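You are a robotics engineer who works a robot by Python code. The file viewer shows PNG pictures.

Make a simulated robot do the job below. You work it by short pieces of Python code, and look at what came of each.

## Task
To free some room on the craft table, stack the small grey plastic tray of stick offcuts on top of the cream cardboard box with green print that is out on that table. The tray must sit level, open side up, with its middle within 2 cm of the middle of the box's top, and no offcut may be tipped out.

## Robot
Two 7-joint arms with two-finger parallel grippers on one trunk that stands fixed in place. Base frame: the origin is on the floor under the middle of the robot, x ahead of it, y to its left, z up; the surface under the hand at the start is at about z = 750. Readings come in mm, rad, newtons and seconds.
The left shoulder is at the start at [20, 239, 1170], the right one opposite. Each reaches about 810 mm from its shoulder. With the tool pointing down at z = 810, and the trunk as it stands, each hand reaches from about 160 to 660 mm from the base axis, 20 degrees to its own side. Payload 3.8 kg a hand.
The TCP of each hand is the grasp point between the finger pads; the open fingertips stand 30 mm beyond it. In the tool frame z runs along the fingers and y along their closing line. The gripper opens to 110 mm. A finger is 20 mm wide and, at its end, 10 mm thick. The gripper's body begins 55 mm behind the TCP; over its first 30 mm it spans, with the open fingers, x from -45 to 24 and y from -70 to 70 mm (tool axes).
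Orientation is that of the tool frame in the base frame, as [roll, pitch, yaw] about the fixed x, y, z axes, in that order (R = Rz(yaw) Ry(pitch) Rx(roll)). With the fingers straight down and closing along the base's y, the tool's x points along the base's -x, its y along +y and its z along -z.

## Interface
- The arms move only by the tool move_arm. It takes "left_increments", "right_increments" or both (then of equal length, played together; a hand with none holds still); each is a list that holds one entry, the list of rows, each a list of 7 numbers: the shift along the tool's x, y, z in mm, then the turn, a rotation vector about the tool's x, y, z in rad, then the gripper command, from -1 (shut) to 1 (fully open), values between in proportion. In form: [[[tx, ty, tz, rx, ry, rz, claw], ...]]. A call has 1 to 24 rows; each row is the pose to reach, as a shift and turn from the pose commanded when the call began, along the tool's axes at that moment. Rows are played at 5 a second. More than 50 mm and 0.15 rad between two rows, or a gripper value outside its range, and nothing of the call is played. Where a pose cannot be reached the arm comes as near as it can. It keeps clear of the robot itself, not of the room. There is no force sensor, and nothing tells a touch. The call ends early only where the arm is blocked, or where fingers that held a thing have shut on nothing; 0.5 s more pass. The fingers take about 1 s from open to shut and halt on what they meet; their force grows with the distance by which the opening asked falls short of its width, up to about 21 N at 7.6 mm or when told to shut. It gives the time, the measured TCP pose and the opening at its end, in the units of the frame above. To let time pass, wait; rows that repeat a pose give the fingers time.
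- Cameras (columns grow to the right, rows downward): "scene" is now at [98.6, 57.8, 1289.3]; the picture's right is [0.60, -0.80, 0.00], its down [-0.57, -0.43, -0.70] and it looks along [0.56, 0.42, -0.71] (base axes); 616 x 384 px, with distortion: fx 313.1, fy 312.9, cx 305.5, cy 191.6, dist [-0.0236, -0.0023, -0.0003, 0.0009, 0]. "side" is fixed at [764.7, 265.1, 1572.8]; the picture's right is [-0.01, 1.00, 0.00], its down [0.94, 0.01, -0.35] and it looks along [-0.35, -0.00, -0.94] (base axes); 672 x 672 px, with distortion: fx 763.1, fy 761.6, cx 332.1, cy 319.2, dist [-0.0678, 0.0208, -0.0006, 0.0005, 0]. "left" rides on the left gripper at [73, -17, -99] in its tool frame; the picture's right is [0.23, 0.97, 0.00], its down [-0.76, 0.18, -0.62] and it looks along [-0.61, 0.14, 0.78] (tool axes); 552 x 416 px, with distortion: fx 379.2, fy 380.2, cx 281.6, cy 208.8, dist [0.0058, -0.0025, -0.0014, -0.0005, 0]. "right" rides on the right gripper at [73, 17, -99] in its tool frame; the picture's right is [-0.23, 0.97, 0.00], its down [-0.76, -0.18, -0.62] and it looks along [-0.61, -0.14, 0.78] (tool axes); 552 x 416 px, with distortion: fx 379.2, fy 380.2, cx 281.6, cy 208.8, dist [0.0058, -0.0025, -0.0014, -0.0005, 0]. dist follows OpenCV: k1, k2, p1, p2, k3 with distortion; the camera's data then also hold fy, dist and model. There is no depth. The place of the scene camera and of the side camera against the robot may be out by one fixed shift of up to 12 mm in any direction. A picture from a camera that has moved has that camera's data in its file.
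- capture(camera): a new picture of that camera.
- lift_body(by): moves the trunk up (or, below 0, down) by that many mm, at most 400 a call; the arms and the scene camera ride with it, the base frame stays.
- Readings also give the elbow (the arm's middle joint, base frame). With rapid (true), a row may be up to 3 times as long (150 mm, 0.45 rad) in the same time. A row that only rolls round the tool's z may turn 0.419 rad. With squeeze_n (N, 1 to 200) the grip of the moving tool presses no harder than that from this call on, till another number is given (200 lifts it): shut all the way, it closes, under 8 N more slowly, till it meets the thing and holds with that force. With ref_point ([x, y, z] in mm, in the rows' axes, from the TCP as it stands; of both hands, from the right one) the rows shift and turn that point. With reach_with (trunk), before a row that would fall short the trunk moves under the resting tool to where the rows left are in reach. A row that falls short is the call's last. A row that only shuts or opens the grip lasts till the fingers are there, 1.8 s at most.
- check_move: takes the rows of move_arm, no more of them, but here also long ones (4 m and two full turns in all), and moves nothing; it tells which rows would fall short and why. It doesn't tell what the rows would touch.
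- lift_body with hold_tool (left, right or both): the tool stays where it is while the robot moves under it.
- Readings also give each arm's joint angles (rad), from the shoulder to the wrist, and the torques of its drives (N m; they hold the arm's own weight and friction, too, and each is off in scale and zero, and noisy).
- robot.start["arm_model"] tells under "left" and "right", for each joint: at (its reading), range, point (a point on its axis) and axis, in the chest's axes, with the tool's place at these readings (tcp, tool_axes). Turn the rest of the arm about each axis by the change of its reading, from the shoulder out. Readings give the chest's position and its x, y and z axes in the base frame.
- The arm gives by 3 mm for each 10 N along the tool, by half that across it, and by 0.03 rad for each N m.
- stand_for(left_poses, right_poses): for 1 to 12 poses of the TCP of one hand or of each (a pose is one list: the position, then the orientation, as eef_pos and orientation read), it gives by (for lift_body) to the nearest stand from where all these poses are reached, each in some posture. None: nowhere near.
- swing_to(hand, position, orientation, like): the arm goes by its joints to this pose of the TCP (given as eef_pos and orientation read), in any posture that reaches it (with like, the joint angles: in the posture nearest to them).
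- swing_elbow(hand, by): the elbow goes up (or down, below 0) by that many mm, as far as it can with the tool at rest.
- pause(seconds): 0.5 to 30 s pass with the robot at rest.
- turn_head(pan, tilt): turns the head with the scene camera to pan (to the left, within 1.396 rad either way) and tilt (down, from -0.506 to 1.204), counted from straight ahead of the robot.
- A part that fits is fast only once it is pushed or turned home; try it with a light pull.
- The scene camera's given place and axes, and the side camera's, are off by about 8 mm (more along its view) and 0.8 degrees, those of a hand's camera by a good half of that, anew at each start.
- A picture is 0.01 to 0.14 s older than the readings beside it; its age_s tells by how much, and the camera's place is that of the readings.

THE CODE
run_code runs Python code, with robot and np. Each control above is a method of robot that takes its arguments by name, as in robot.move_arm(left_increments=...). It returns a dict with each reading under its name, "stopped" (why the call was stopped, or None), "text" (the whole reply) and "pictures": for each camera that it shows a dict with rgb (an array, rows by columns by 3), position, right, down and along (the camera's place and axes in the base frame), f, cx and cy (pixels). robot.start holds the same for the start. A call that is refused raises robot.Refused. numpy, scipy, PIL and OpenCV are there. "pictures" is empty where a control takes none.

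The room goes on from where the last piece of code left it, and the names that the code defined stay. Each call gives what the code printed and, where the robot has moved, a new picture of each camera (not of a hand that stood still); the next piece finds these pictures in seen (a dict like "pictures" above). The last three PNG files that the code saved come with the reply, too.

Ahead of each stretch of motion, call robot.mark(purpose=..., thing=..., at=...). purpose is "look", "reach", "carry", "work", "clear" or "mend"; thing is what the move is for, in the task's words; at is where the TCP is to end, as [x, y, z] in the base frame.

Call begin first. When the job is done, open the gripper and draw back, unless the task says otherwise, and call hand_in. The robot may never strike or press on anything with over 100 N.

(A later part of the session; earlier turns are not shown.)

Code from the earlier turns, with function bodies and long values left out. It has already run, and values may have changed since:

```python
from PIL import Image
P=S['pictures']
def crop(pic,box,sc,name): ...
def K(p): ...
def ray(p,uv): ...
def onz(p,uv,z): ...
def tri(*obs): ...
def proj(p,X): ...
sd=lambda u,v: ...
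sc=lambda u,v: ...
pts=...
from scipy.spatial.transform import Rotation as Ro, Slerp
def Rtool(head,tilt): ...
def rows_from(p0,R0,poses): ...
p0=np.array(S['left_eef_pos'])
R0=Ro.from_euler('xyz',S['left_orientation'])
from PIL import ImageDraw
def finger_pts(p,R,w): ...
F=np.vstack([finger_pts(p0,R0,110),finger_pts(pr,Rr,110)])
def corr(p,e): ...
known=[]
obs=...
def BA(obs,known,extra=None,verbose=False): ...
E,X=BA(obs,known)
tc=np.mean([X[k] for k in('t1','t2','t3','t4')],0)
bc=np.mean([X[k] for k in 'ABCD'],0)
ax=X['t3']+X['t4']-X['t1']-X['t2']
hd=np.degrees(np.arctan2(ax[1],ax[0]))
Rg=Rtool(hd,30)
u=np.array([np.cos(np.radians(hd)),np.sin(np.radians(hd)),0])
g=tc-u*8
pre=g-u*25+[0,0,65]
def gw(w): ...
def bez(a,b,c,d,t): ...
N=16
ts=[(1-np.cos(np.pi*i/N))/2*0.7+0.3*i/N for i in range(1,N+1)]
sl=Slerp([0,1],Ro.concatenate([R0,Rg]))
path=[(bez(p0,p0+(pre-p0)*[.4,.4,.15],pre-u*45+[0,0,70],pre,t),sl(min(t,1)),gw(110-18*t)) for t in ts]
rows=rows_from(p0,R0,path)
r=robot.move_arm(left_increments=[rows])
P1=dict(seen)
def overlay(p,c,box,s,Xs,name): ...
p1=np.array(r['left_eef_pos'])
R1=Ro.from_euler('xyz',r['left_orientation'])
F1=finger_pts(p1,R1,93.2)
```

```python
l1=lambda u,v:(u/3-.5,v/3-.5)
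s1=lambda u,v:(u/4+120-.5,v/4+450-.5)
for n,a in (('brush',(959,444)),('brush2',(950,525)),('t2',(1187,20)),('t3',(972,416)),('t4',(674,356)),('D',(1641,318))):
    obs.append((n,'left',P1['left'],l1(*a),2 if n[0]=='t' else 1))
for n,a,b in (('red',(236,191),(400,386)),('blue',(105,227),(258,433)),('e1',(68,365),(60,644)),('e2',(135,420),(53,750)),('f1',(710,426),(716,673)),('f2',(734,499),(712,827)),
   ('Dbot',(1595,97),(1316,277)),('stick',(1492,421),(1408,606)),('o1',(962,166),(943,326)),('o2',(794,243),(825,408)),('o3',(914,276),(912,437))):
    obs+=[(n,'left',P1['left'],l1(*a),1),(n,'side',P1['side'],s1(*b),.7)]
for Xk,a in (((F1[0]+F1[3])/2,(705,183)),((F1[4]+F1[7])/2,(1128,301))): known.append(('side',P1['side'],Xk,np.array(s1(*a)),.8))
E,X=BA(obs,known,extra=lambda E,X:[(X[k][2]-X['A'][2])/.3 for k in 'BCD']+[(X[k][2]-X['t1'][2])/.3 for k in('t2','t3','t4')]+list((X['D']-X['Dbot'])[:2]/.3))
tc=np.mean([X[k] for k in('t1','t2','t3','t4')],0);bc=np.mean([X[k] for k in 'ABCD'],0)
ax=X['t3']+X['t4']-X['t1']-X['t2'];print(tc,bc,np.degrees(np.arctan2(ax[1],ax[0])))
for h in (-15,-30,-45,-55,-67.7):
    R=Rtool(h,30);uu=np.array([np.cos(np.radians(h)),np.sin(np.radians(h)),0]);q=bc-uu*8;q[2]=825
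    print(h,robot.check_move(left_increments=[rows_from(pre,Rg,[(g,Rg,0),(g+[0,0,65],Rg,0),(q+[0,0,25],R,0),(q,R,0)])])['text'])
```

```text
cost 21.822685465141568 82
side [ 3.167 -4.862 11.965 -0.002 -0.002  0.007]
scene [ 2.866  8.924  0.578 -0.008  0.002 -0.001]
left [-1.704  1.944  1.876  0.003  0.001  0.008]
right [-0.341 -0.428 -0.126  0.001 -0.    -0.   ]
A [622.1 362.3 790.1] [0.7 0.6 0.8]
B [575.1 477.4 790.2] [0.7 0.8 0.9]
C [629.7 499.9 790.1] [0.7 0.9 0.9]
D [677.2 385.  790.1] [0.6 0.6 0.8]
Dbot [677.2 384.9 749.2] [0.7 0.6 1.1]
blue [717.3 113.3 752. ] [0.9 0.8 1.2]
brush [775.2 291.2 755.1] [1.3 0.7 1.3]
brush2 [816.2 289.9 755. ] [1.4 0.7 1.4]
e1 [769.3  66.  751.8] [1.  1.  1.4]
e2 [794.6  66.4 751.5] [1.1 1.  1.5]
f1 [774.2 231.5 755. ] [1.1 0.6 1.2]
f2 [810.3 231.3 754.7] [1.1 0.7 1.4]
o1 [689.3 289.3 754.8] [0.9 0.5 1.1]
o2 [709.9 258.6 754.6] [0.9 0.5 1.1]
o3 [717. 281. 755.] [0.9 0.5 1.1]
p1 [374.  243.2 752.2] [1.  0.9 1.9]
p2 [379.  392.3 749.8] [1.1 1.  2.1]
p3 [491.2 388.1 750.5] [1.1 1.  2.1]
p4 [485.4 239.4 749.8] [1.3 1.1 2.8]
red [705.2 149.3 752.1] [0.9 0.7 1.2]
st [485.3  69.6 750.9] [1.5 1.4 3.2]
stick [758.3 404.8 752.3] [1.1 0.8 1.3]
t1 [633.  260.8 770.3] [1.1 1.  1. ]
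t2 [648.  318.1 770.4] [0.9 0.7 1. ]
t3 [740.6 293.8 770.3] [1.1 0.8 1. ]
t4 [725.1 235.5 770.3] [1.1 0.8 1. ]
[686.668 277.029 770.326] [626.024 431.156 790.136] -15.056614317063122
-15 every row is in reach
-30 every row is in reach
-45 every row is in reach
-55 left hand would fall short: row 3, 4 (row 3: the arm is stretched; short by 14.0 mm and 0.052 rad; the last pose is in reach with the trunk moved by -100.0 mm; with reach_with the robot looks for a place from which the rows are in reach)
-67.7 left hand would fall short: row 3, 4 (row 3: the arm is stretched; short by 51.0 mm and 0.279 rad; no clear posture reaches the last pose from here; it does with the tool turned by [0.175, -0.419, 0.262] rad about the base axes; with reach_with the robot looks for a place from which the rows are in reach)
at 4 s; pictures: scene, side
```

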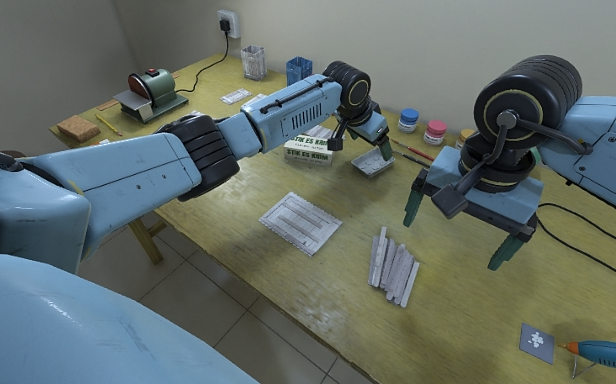

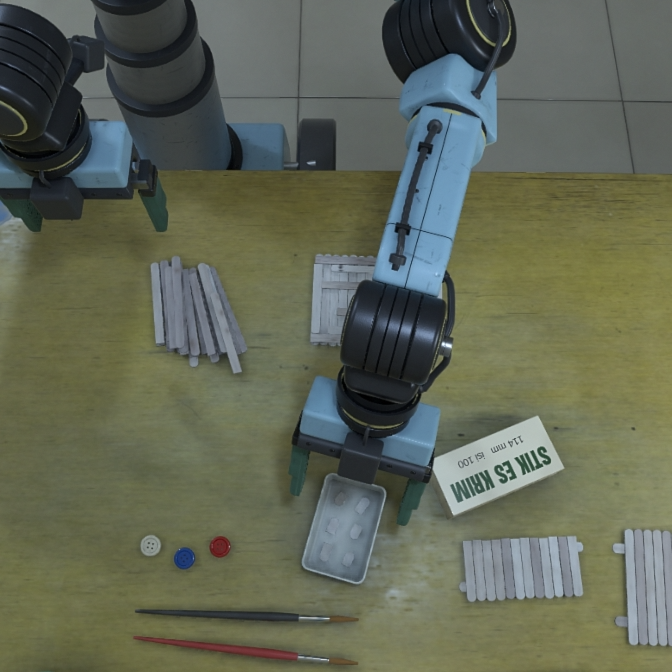

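```python
g=tc-u*9.5;g[2]=785.3
cur=0.7*p1+0.3*pre
path=[(bez(cur,cur+(g-cur)*[.45,.45,.3],g+[0,0,20]-u*2,g,t),Rg,gw(92)) for t in (.12,.32,.55,.76,.92,1)]
path.append((g,Rg,-1))
robot.mark(purpose="reach",thing="small grey plastic tray of stick offcuts",at=[float(v) for v in g.round(0)])
r=robot.move_arm(left_increments=[rows_from(cur,Rg,path)],squeeze_n=10);print(r['text']);print(g);r2=r
```

```text
time: 7.1
left_eef_pos: [676.9, 276.4, 785.1]
left_orientation: [-3.137, 0.521, 2.883]
left_gripper_width: 64.0
left_joint angles: [0.991, 0.291, -0.716, 0.578, 0.846, -0.908, -0.202]
left_joint torques: [18.37, 1.25, 3.24, 3.61, 0.0, 0.54, 0.01]
left_elbow: [295.1, 311.1, 1015.5]
right_eef_pos: [419.6, 42.3, 950.3]
right_orientation: [-3.142, 0.0, 3.141]
right_gripper_width: 110.0
right_joint angles: [1.395, 0.11, -1.445, 1.525, -1.751, 1.667, -1.745]
right_joint torques: [15.07, -1.31, 5.97, 2.42, 0.02, -0.14, 0.03]
right_elbow: [343.1, -244.8, 1118.4]
left joints allow a turn about the tool's z of: [2.793, -3.491]
trunk travel left (down, up): [-266.0, 304.0]
chest position: [0.3, 0.8, 1171.2]
chest axes: [[1.0, 0.0, 0.0], [0.0, 1.0, 0.0], [0.0, 0.0, 1.0]]
head pan, tilt: [0.641, 0.792]
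[677.498 279.51  785.3  ]
at 7 s; pictures: scene, left, side
```

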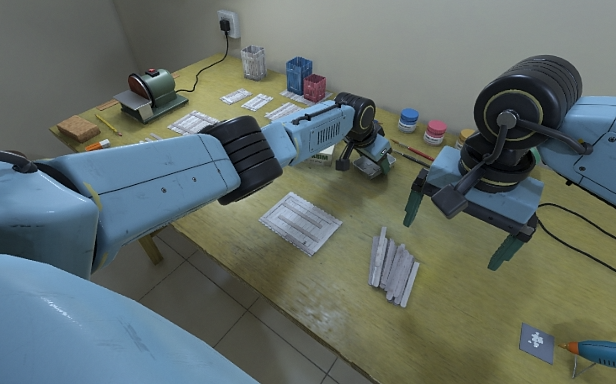

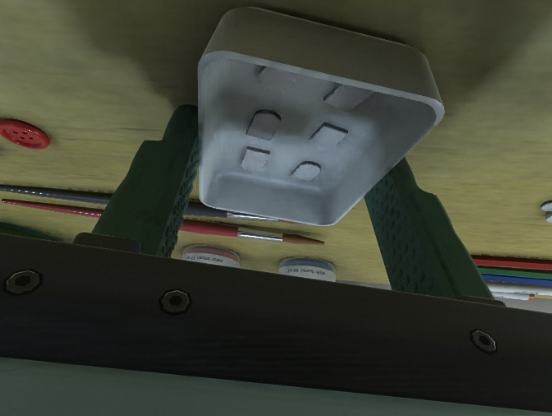

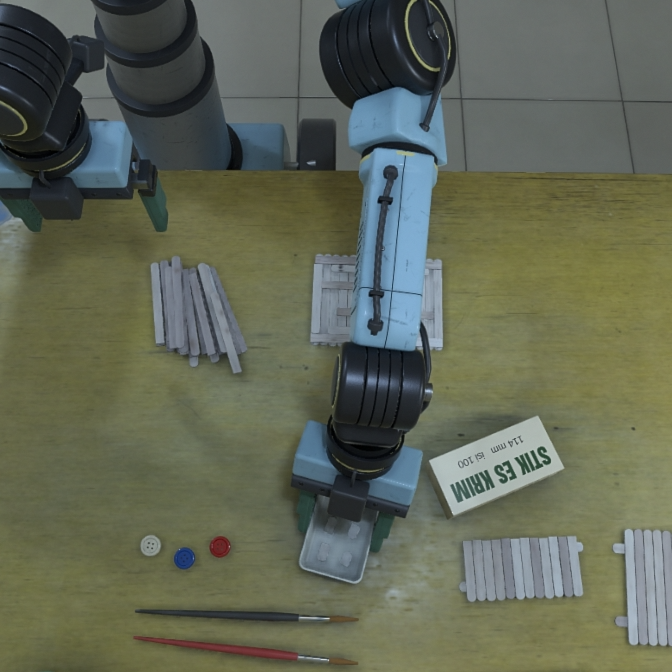

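```python
P2=dict(seen)
cur=np.array(r['left_eef_pos'])
q=bc-u*9.5;q[2]=cur[2]+40.5
hov=q+[0,0,12]
from scipy.interpolate import CubicSpline
d=q-cur;d[2]=0
way=np.array([cur,cur+[-2,0,25],cur+d*.08+[-3,0,54],cur+d*.3+[0,0,72],cur+d*.65+[0,0,76],cur+d*.93+[0,0,67],hov])
s=np.r_[0,np.cumsum(np.linalg.norm(np.diff(way,axis=0),axis=1))];cs=CubicSpline(s/s[-1],way,bc_type='natural')
N=16
path=[(cs((1-np.cos(np.pi*i/N))/2*.85+.15*i/N),Rg,-1) for i in range(1,N+1)]
rows=rows_from(cur,Rg,path)
ck=robot.check_move(left_increments=[rows])['text'];print(ck);print(np.array([p for p,_,_ in path]).round(0))
if 'every row' in ck:
    robot.mark(purpose="carry",thing="small grey plastic tray of stick offcuts",at=[float(v) for v in q.round(0)])
    r=robot.move_arm(left_increments=[rows]);print(r['text']);print(hov);r3=r
```

```text
every row is in reach
[[677. 276. 789.]
 [676. 276. 796.]
 [675. 276. 807.]
 [673. 279. 821.]
 [670. 286. 836.]
 [666. 299. 848.]
 [661. 317. 855.]
 [654. 337. 859.]
 [647. 355. 861.]
 [640. 374. 861.]
 [632. 393. 861.]
 [626. 408. 859.]
 [622. 420. 854.]
 [619. 427. 847.]
 [618. 432. 841.]
 [617. 434. 838.]]
time: 10.6
left_eef_pos: [616.6, 436.0, 837.2]
left_orientation: [-3.137, 0.521, 2.883]
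left_gripper_width: 64.0
left_joint angles: [0.841, 0.702, -0.604, 0.96, 1.051, -1.084, -0.316]
left_joint torques: [15.14, 5.05, 5.49, 3.36, 0.07, 0.65, -0.01]
left_elbow: [228.3, 432.2, 1017.1]
right_eef_pos: [419.6, 42.3, 950.3]
right_orientation: [-3.142, 0.0, 3.141]
right_gripper_width: 110.0
right_joint angles: [1.395, 0.11, -1.445, 1.525, -1.751, 1.667, -1.745]
right_joint torques: [15.32, -1.2, 5.76, 2.45, -0.03, -0.14, 0.03]
right_elbow: [343.1, -244.8, 1118.4]
left joints allow a turn about the tool's z of: [2.793, -4.189]
trunk travel left (down, up): [-266.0, 304.0]
chest position: [0.3, 0.8, 1171.3]
chest axes: [[1.0, 0.0, 0.0], [0.0, 1.0, 0.0], [0.0, 0.0, 1.0]]
head pan, tilt: [0.641, 0.792]
[616.854 433.637 837.6  ]
at 11 s; pictures: scene, left, side
```

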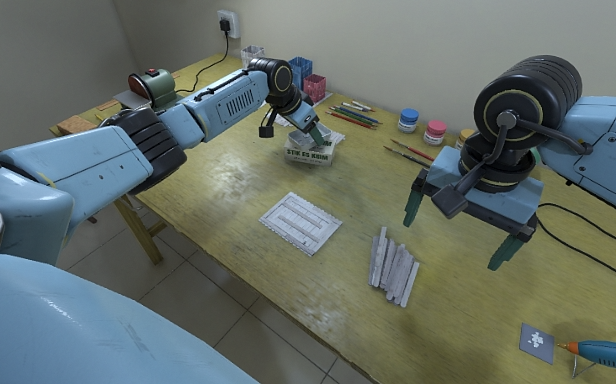

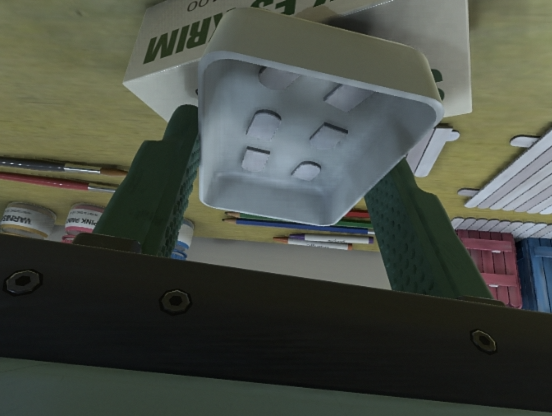

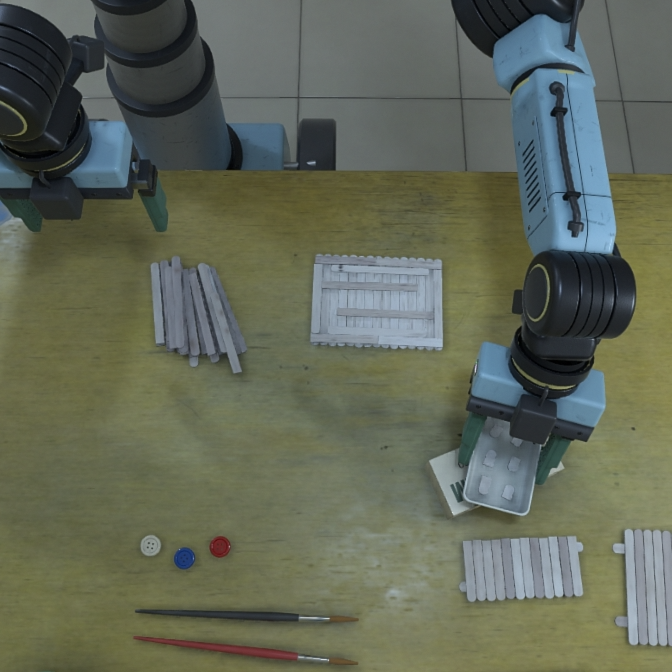

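```python
P3=dict(seen)
L=corr(P3['left'],E['left']);SD=corr(P3['side'],E['side'])
print('D',tri((L,(123,83.5)),(SD,pts['D'][0])),'C',tri((L,(471.5,112)),(SD,pts['C'][0])))
p3=np.array(r['left_eef_pos'])
T=np.array([X[k] for k in('t1','t2','t3','t4')])-tc+[bc[0],bc[1],tc[2]+p3[2]-785.1]
overlay(P3['side'],'side',(410,380,610,540),6,list(T)+[X[k] for k in 'ABCD'],'b.png')
overlay(P3['left'],'left',(0,0,552,240),3,list(T)+[X[k] for k in 'ABCD'],'a.png')
```

```text
D (array([661.091, 368.328, 773.953]), [24.2, 24.2]) C (array([629.761, 500.389, 792.02 ]), [0.9, 0.9])
at 11 s; pictures: b.png, a.png
```

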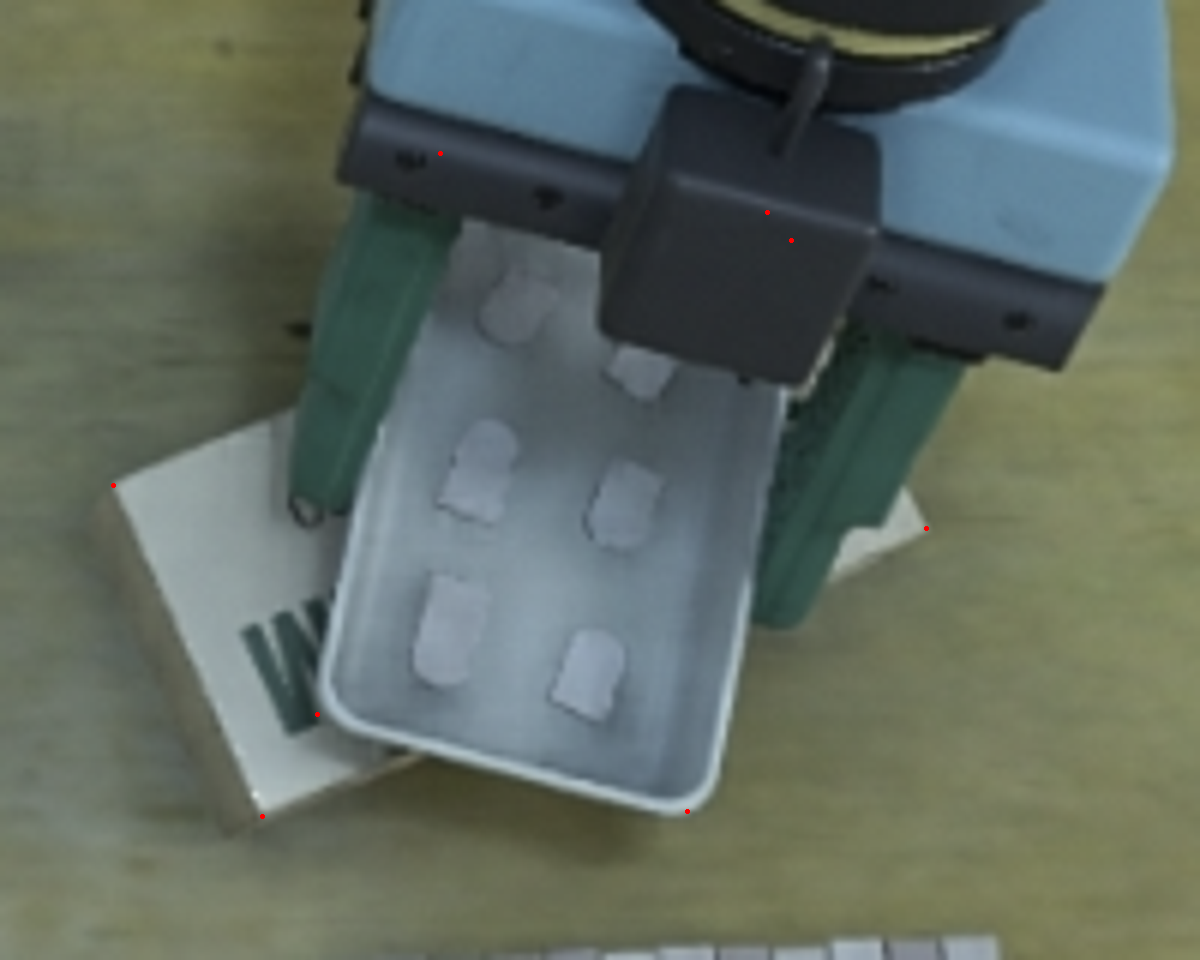

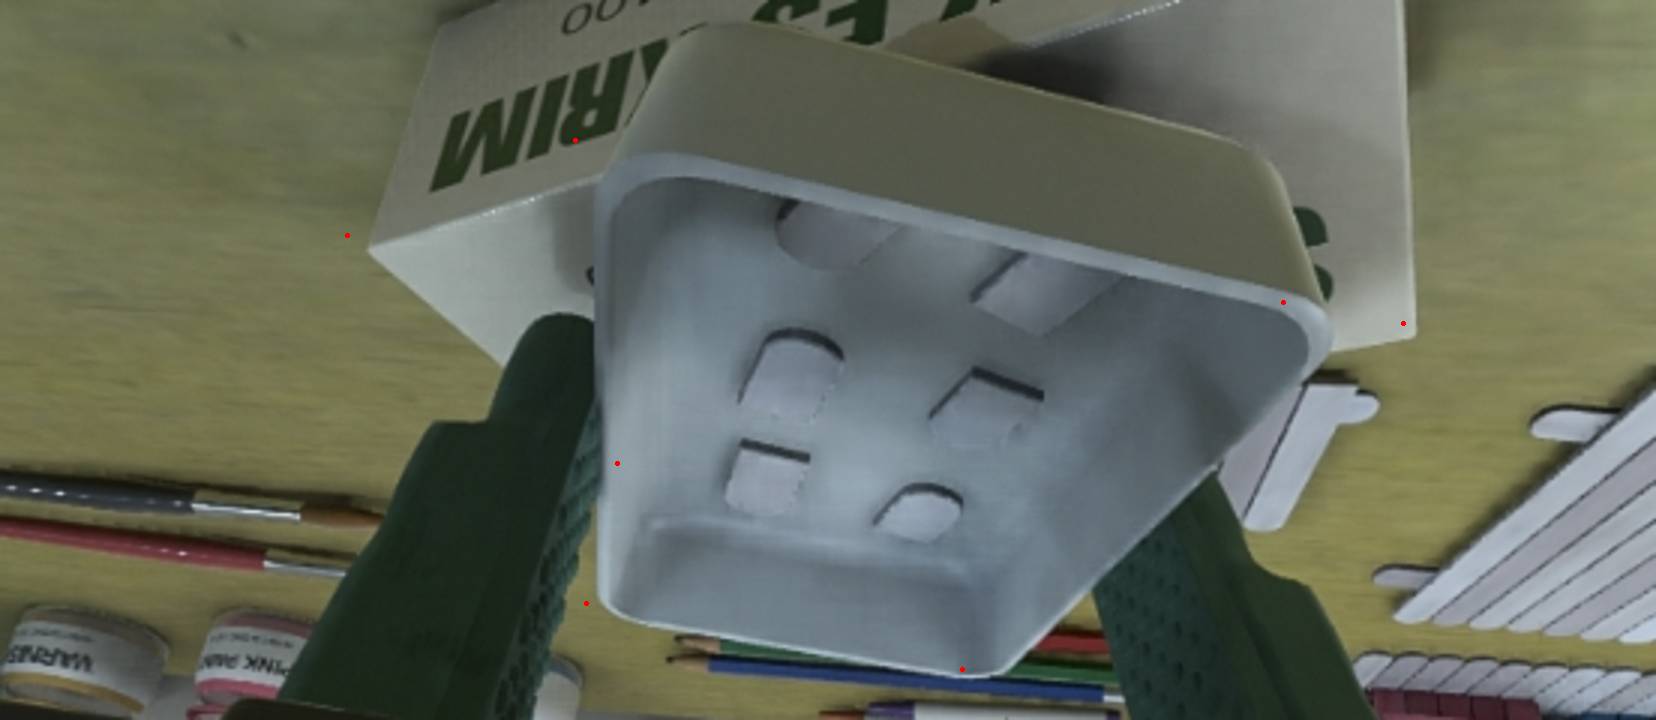

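```python
robot.mark(purpose="carry",thing="small grey plastic tray of stick offcuts",at=[float(v) for v in q.round(0)])
r=robot.move_arm(left_increments=[rows_from(hov,Rg,[(hov-[0,0,z],Rg,-1) for z in (4,8,10.7,12)])]);print(r['text']);r4=r
```

```text
time: 11.6
left_eef_pos: [617.3, 436.6, 827.4]
left_orientation: [-3.137, 0.521, 2.883]
left_gripper_width: 64.0
left_joint angles: [0.838, 0.686, -0.604, 0.929, 1.051, -1.061, -0.335]
left_joint torques: [13.98, 4.72, 4.52, 2.42, 0.0, 0.52, -0.04]
left_elbow: [230.7, 431.9, 1013.6]
right_eef_pos: [419.4, 42.2, 950.5]
right_orientation: [-3.142, 0.0, 3.141]
right_gripper_width: 110.0
right_joint angles: [1.395, 0.11, -1.445, 1.525, -1.751, 1.667, -1.745]
right_joint torques: [15.11, -1.22, 5.88, 2.38, 0.0, -0.17, 0.03]
right_elbow: [343.1, -244.8, 1118.4]
left joints allow a turn about the tool's z of: [2.618, -4.189]
trunk travel left (down, up): [-266.0, 304.0]
chest position: [0.0, 0.7, 1171.4]
chest axes: [[1.0, 0.0, 0.0002], [0.0, 1.0, 0.0001], [-0.0002, -0.0001, 1.0]]
head pan, tilt: [0.641, 0.792]
at 12 s; pictures: scene, left, side
```

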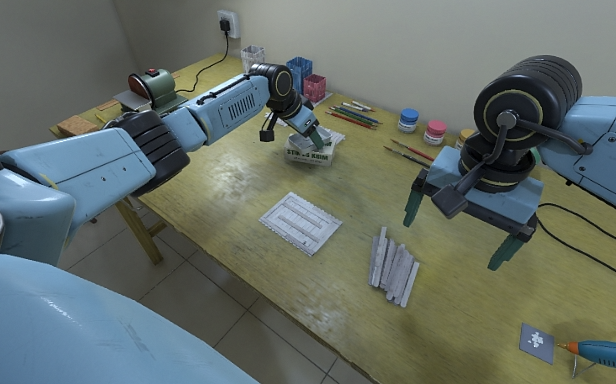

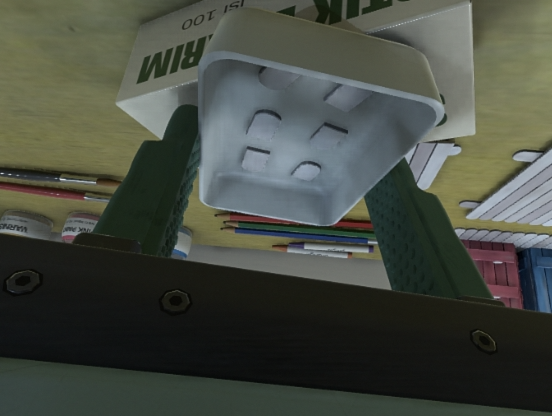

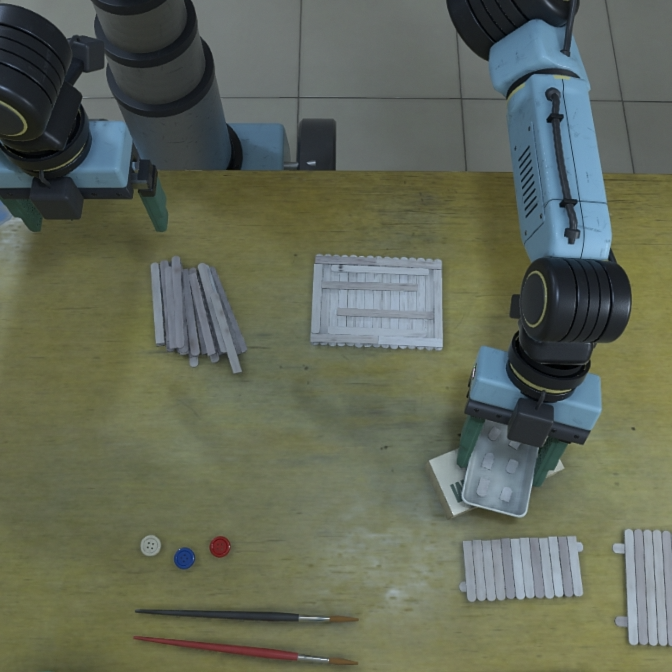

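```python
end=q-u*105+[0,0,115]
robot.mark(purpose="clear",thing="small grey plastic tray of stick offcuts",at=[float(v) for v in end.round(0)])
path=[(q,Rg,gw(94))]+[(bez(q,q+[0,0,45]-u*12,end+u*45-[0,0,30],end,t),Rg,gw(94+16*t)) for t in (.06,.2,.4,.62,.82,.95,1)]
r=robot.move_arm(left_increments=[rows_from(q,Rg,path)]);print(r['text'])
```

```text
time: 14.1
left_eef_pos: [515.8, 463.4, 939.9]
left_orientation: [-3.141, 0.52, 2.873]
left_gripper_width: 109.9
left_joint angles: [0.618, 1.115, -0.471, 1.576, 1.229, -1.237, -0.059]
left_joint torques: [10.55, 9.15, 7.55, 1.92, 0.02, 0.54, -0.07]
left_elbow: [128.6, 523.9, 1060.0]
right_eef_pos: [419.5, 42.3, 950.3]
right_orientation: [-3.142, 0.0, 3.141]
right_gripper_width: 110.0
right_joint angles: [1.395, 0.11, -1.445, 1.525, -1.751, 1.667, -1.745]
right_joint torques: [15.29, -1.4, 5.66, 2.48, -0.04, -0.1, 0.04]
right_elbow: [343.1, -244.8, 1118.4]
left joints allow a turn about the tool's z of: [2.967, -4.712]
trunk travel left (down, up): [-266.0, 304.0]
chest position: [0.3, 0.8, 1171.3]
chest axes: [[1.0, 0.0, 0.0], [0.0, 1.0, 0.0], [0.0, 0.0, 1.0]]
head pan, tilt: [0.641, 0.792]
at 14 s; pictures: scene, left, side
```

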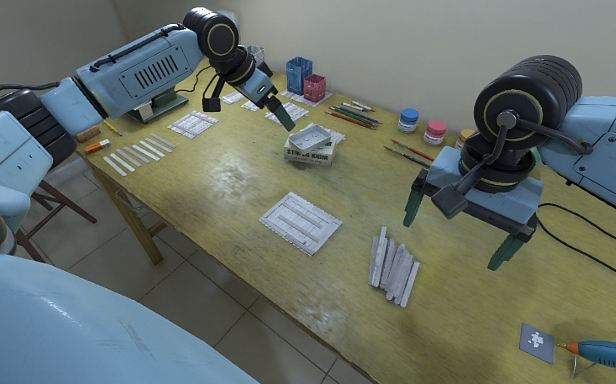

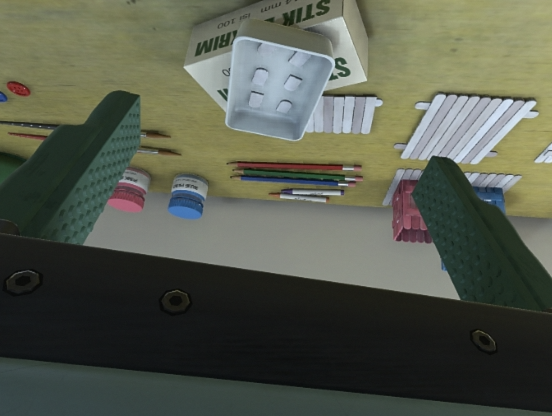

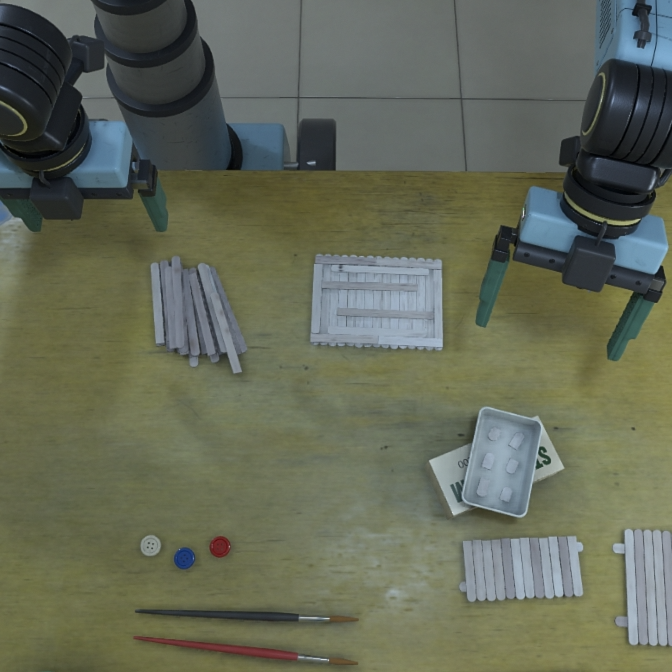

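```python
P5=dict(seen)
L=corr(P5['left'],E['left']);SD=corr(P5['side'],E['side'])
T5=np.array([tri((SD,a),(L,b))[0] for a,b in (((482,407.5),(234,37)),((541.5,421),(333,58)),((524,516),(300.5,139.5)),((463,501),(226,127)))])
print(T5.round(1),(T5.mean(0)-bc).round(1))
overlay(P5['side'],'side',(410,380,610,540),6,list(T5)+[X[k] for k in 'ABCD'],'b.png')
crop(P5['scene'],(260,105,380,185),8,'a.png')
```

```text
[[572.4 415.7 812.4]
 [586.5 475.2 812.4]
 [680.2 451.7 811.2]
 [665.5 391.5 812.9]] [ 0.1  2.4 22.1]
at 14 s; pictures: b.png, a.png
```

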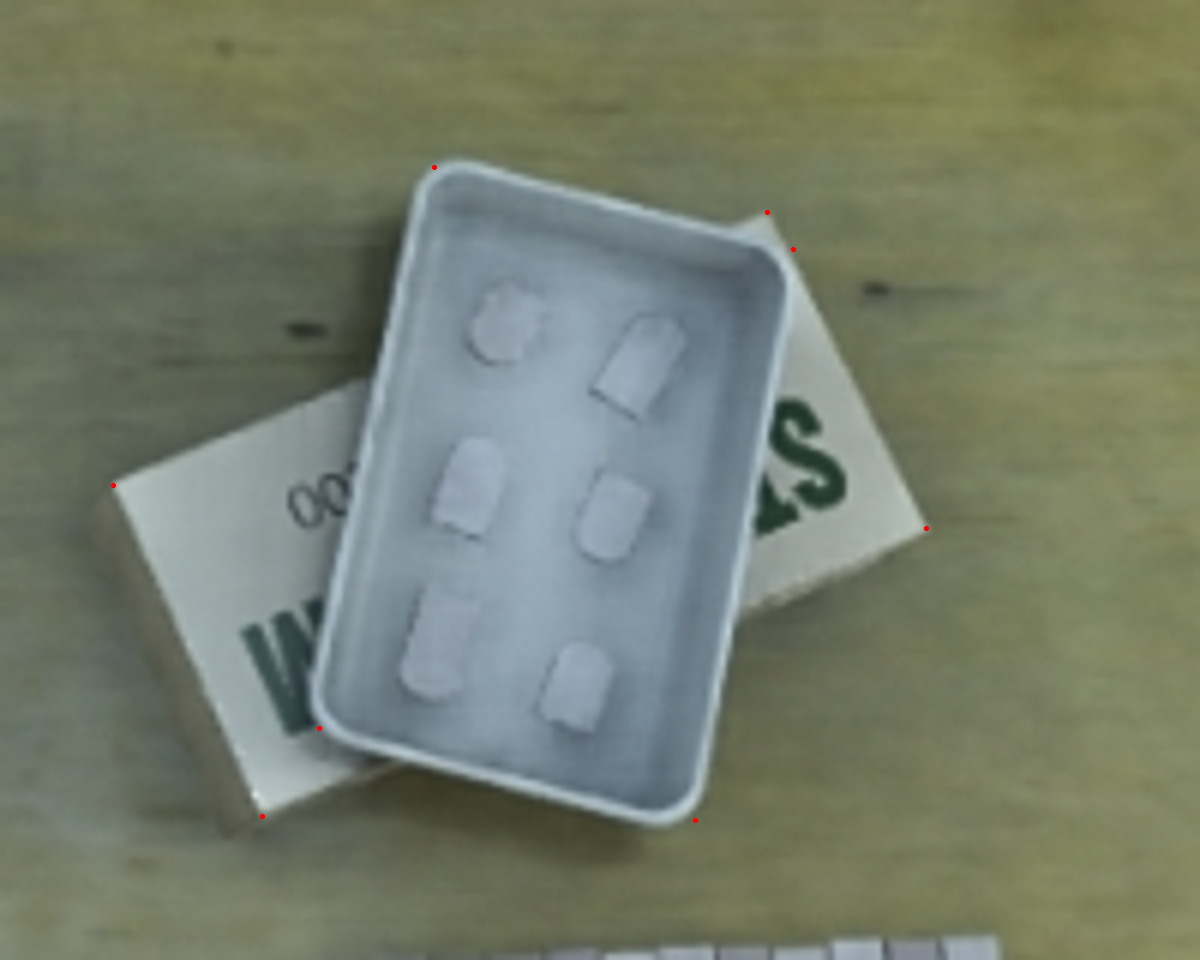

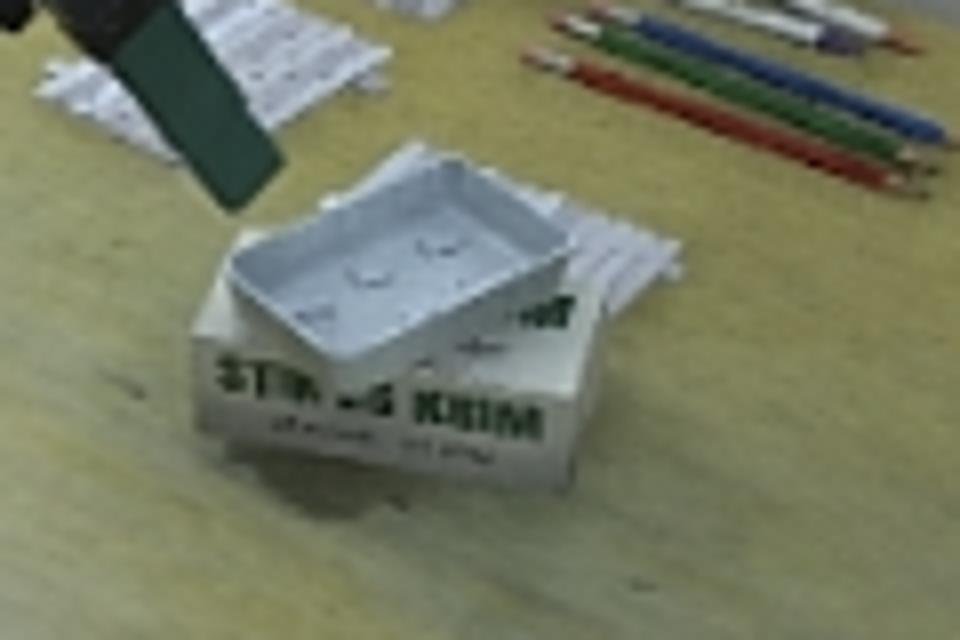

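Request:
hand_in()

```text
Handed in.
```

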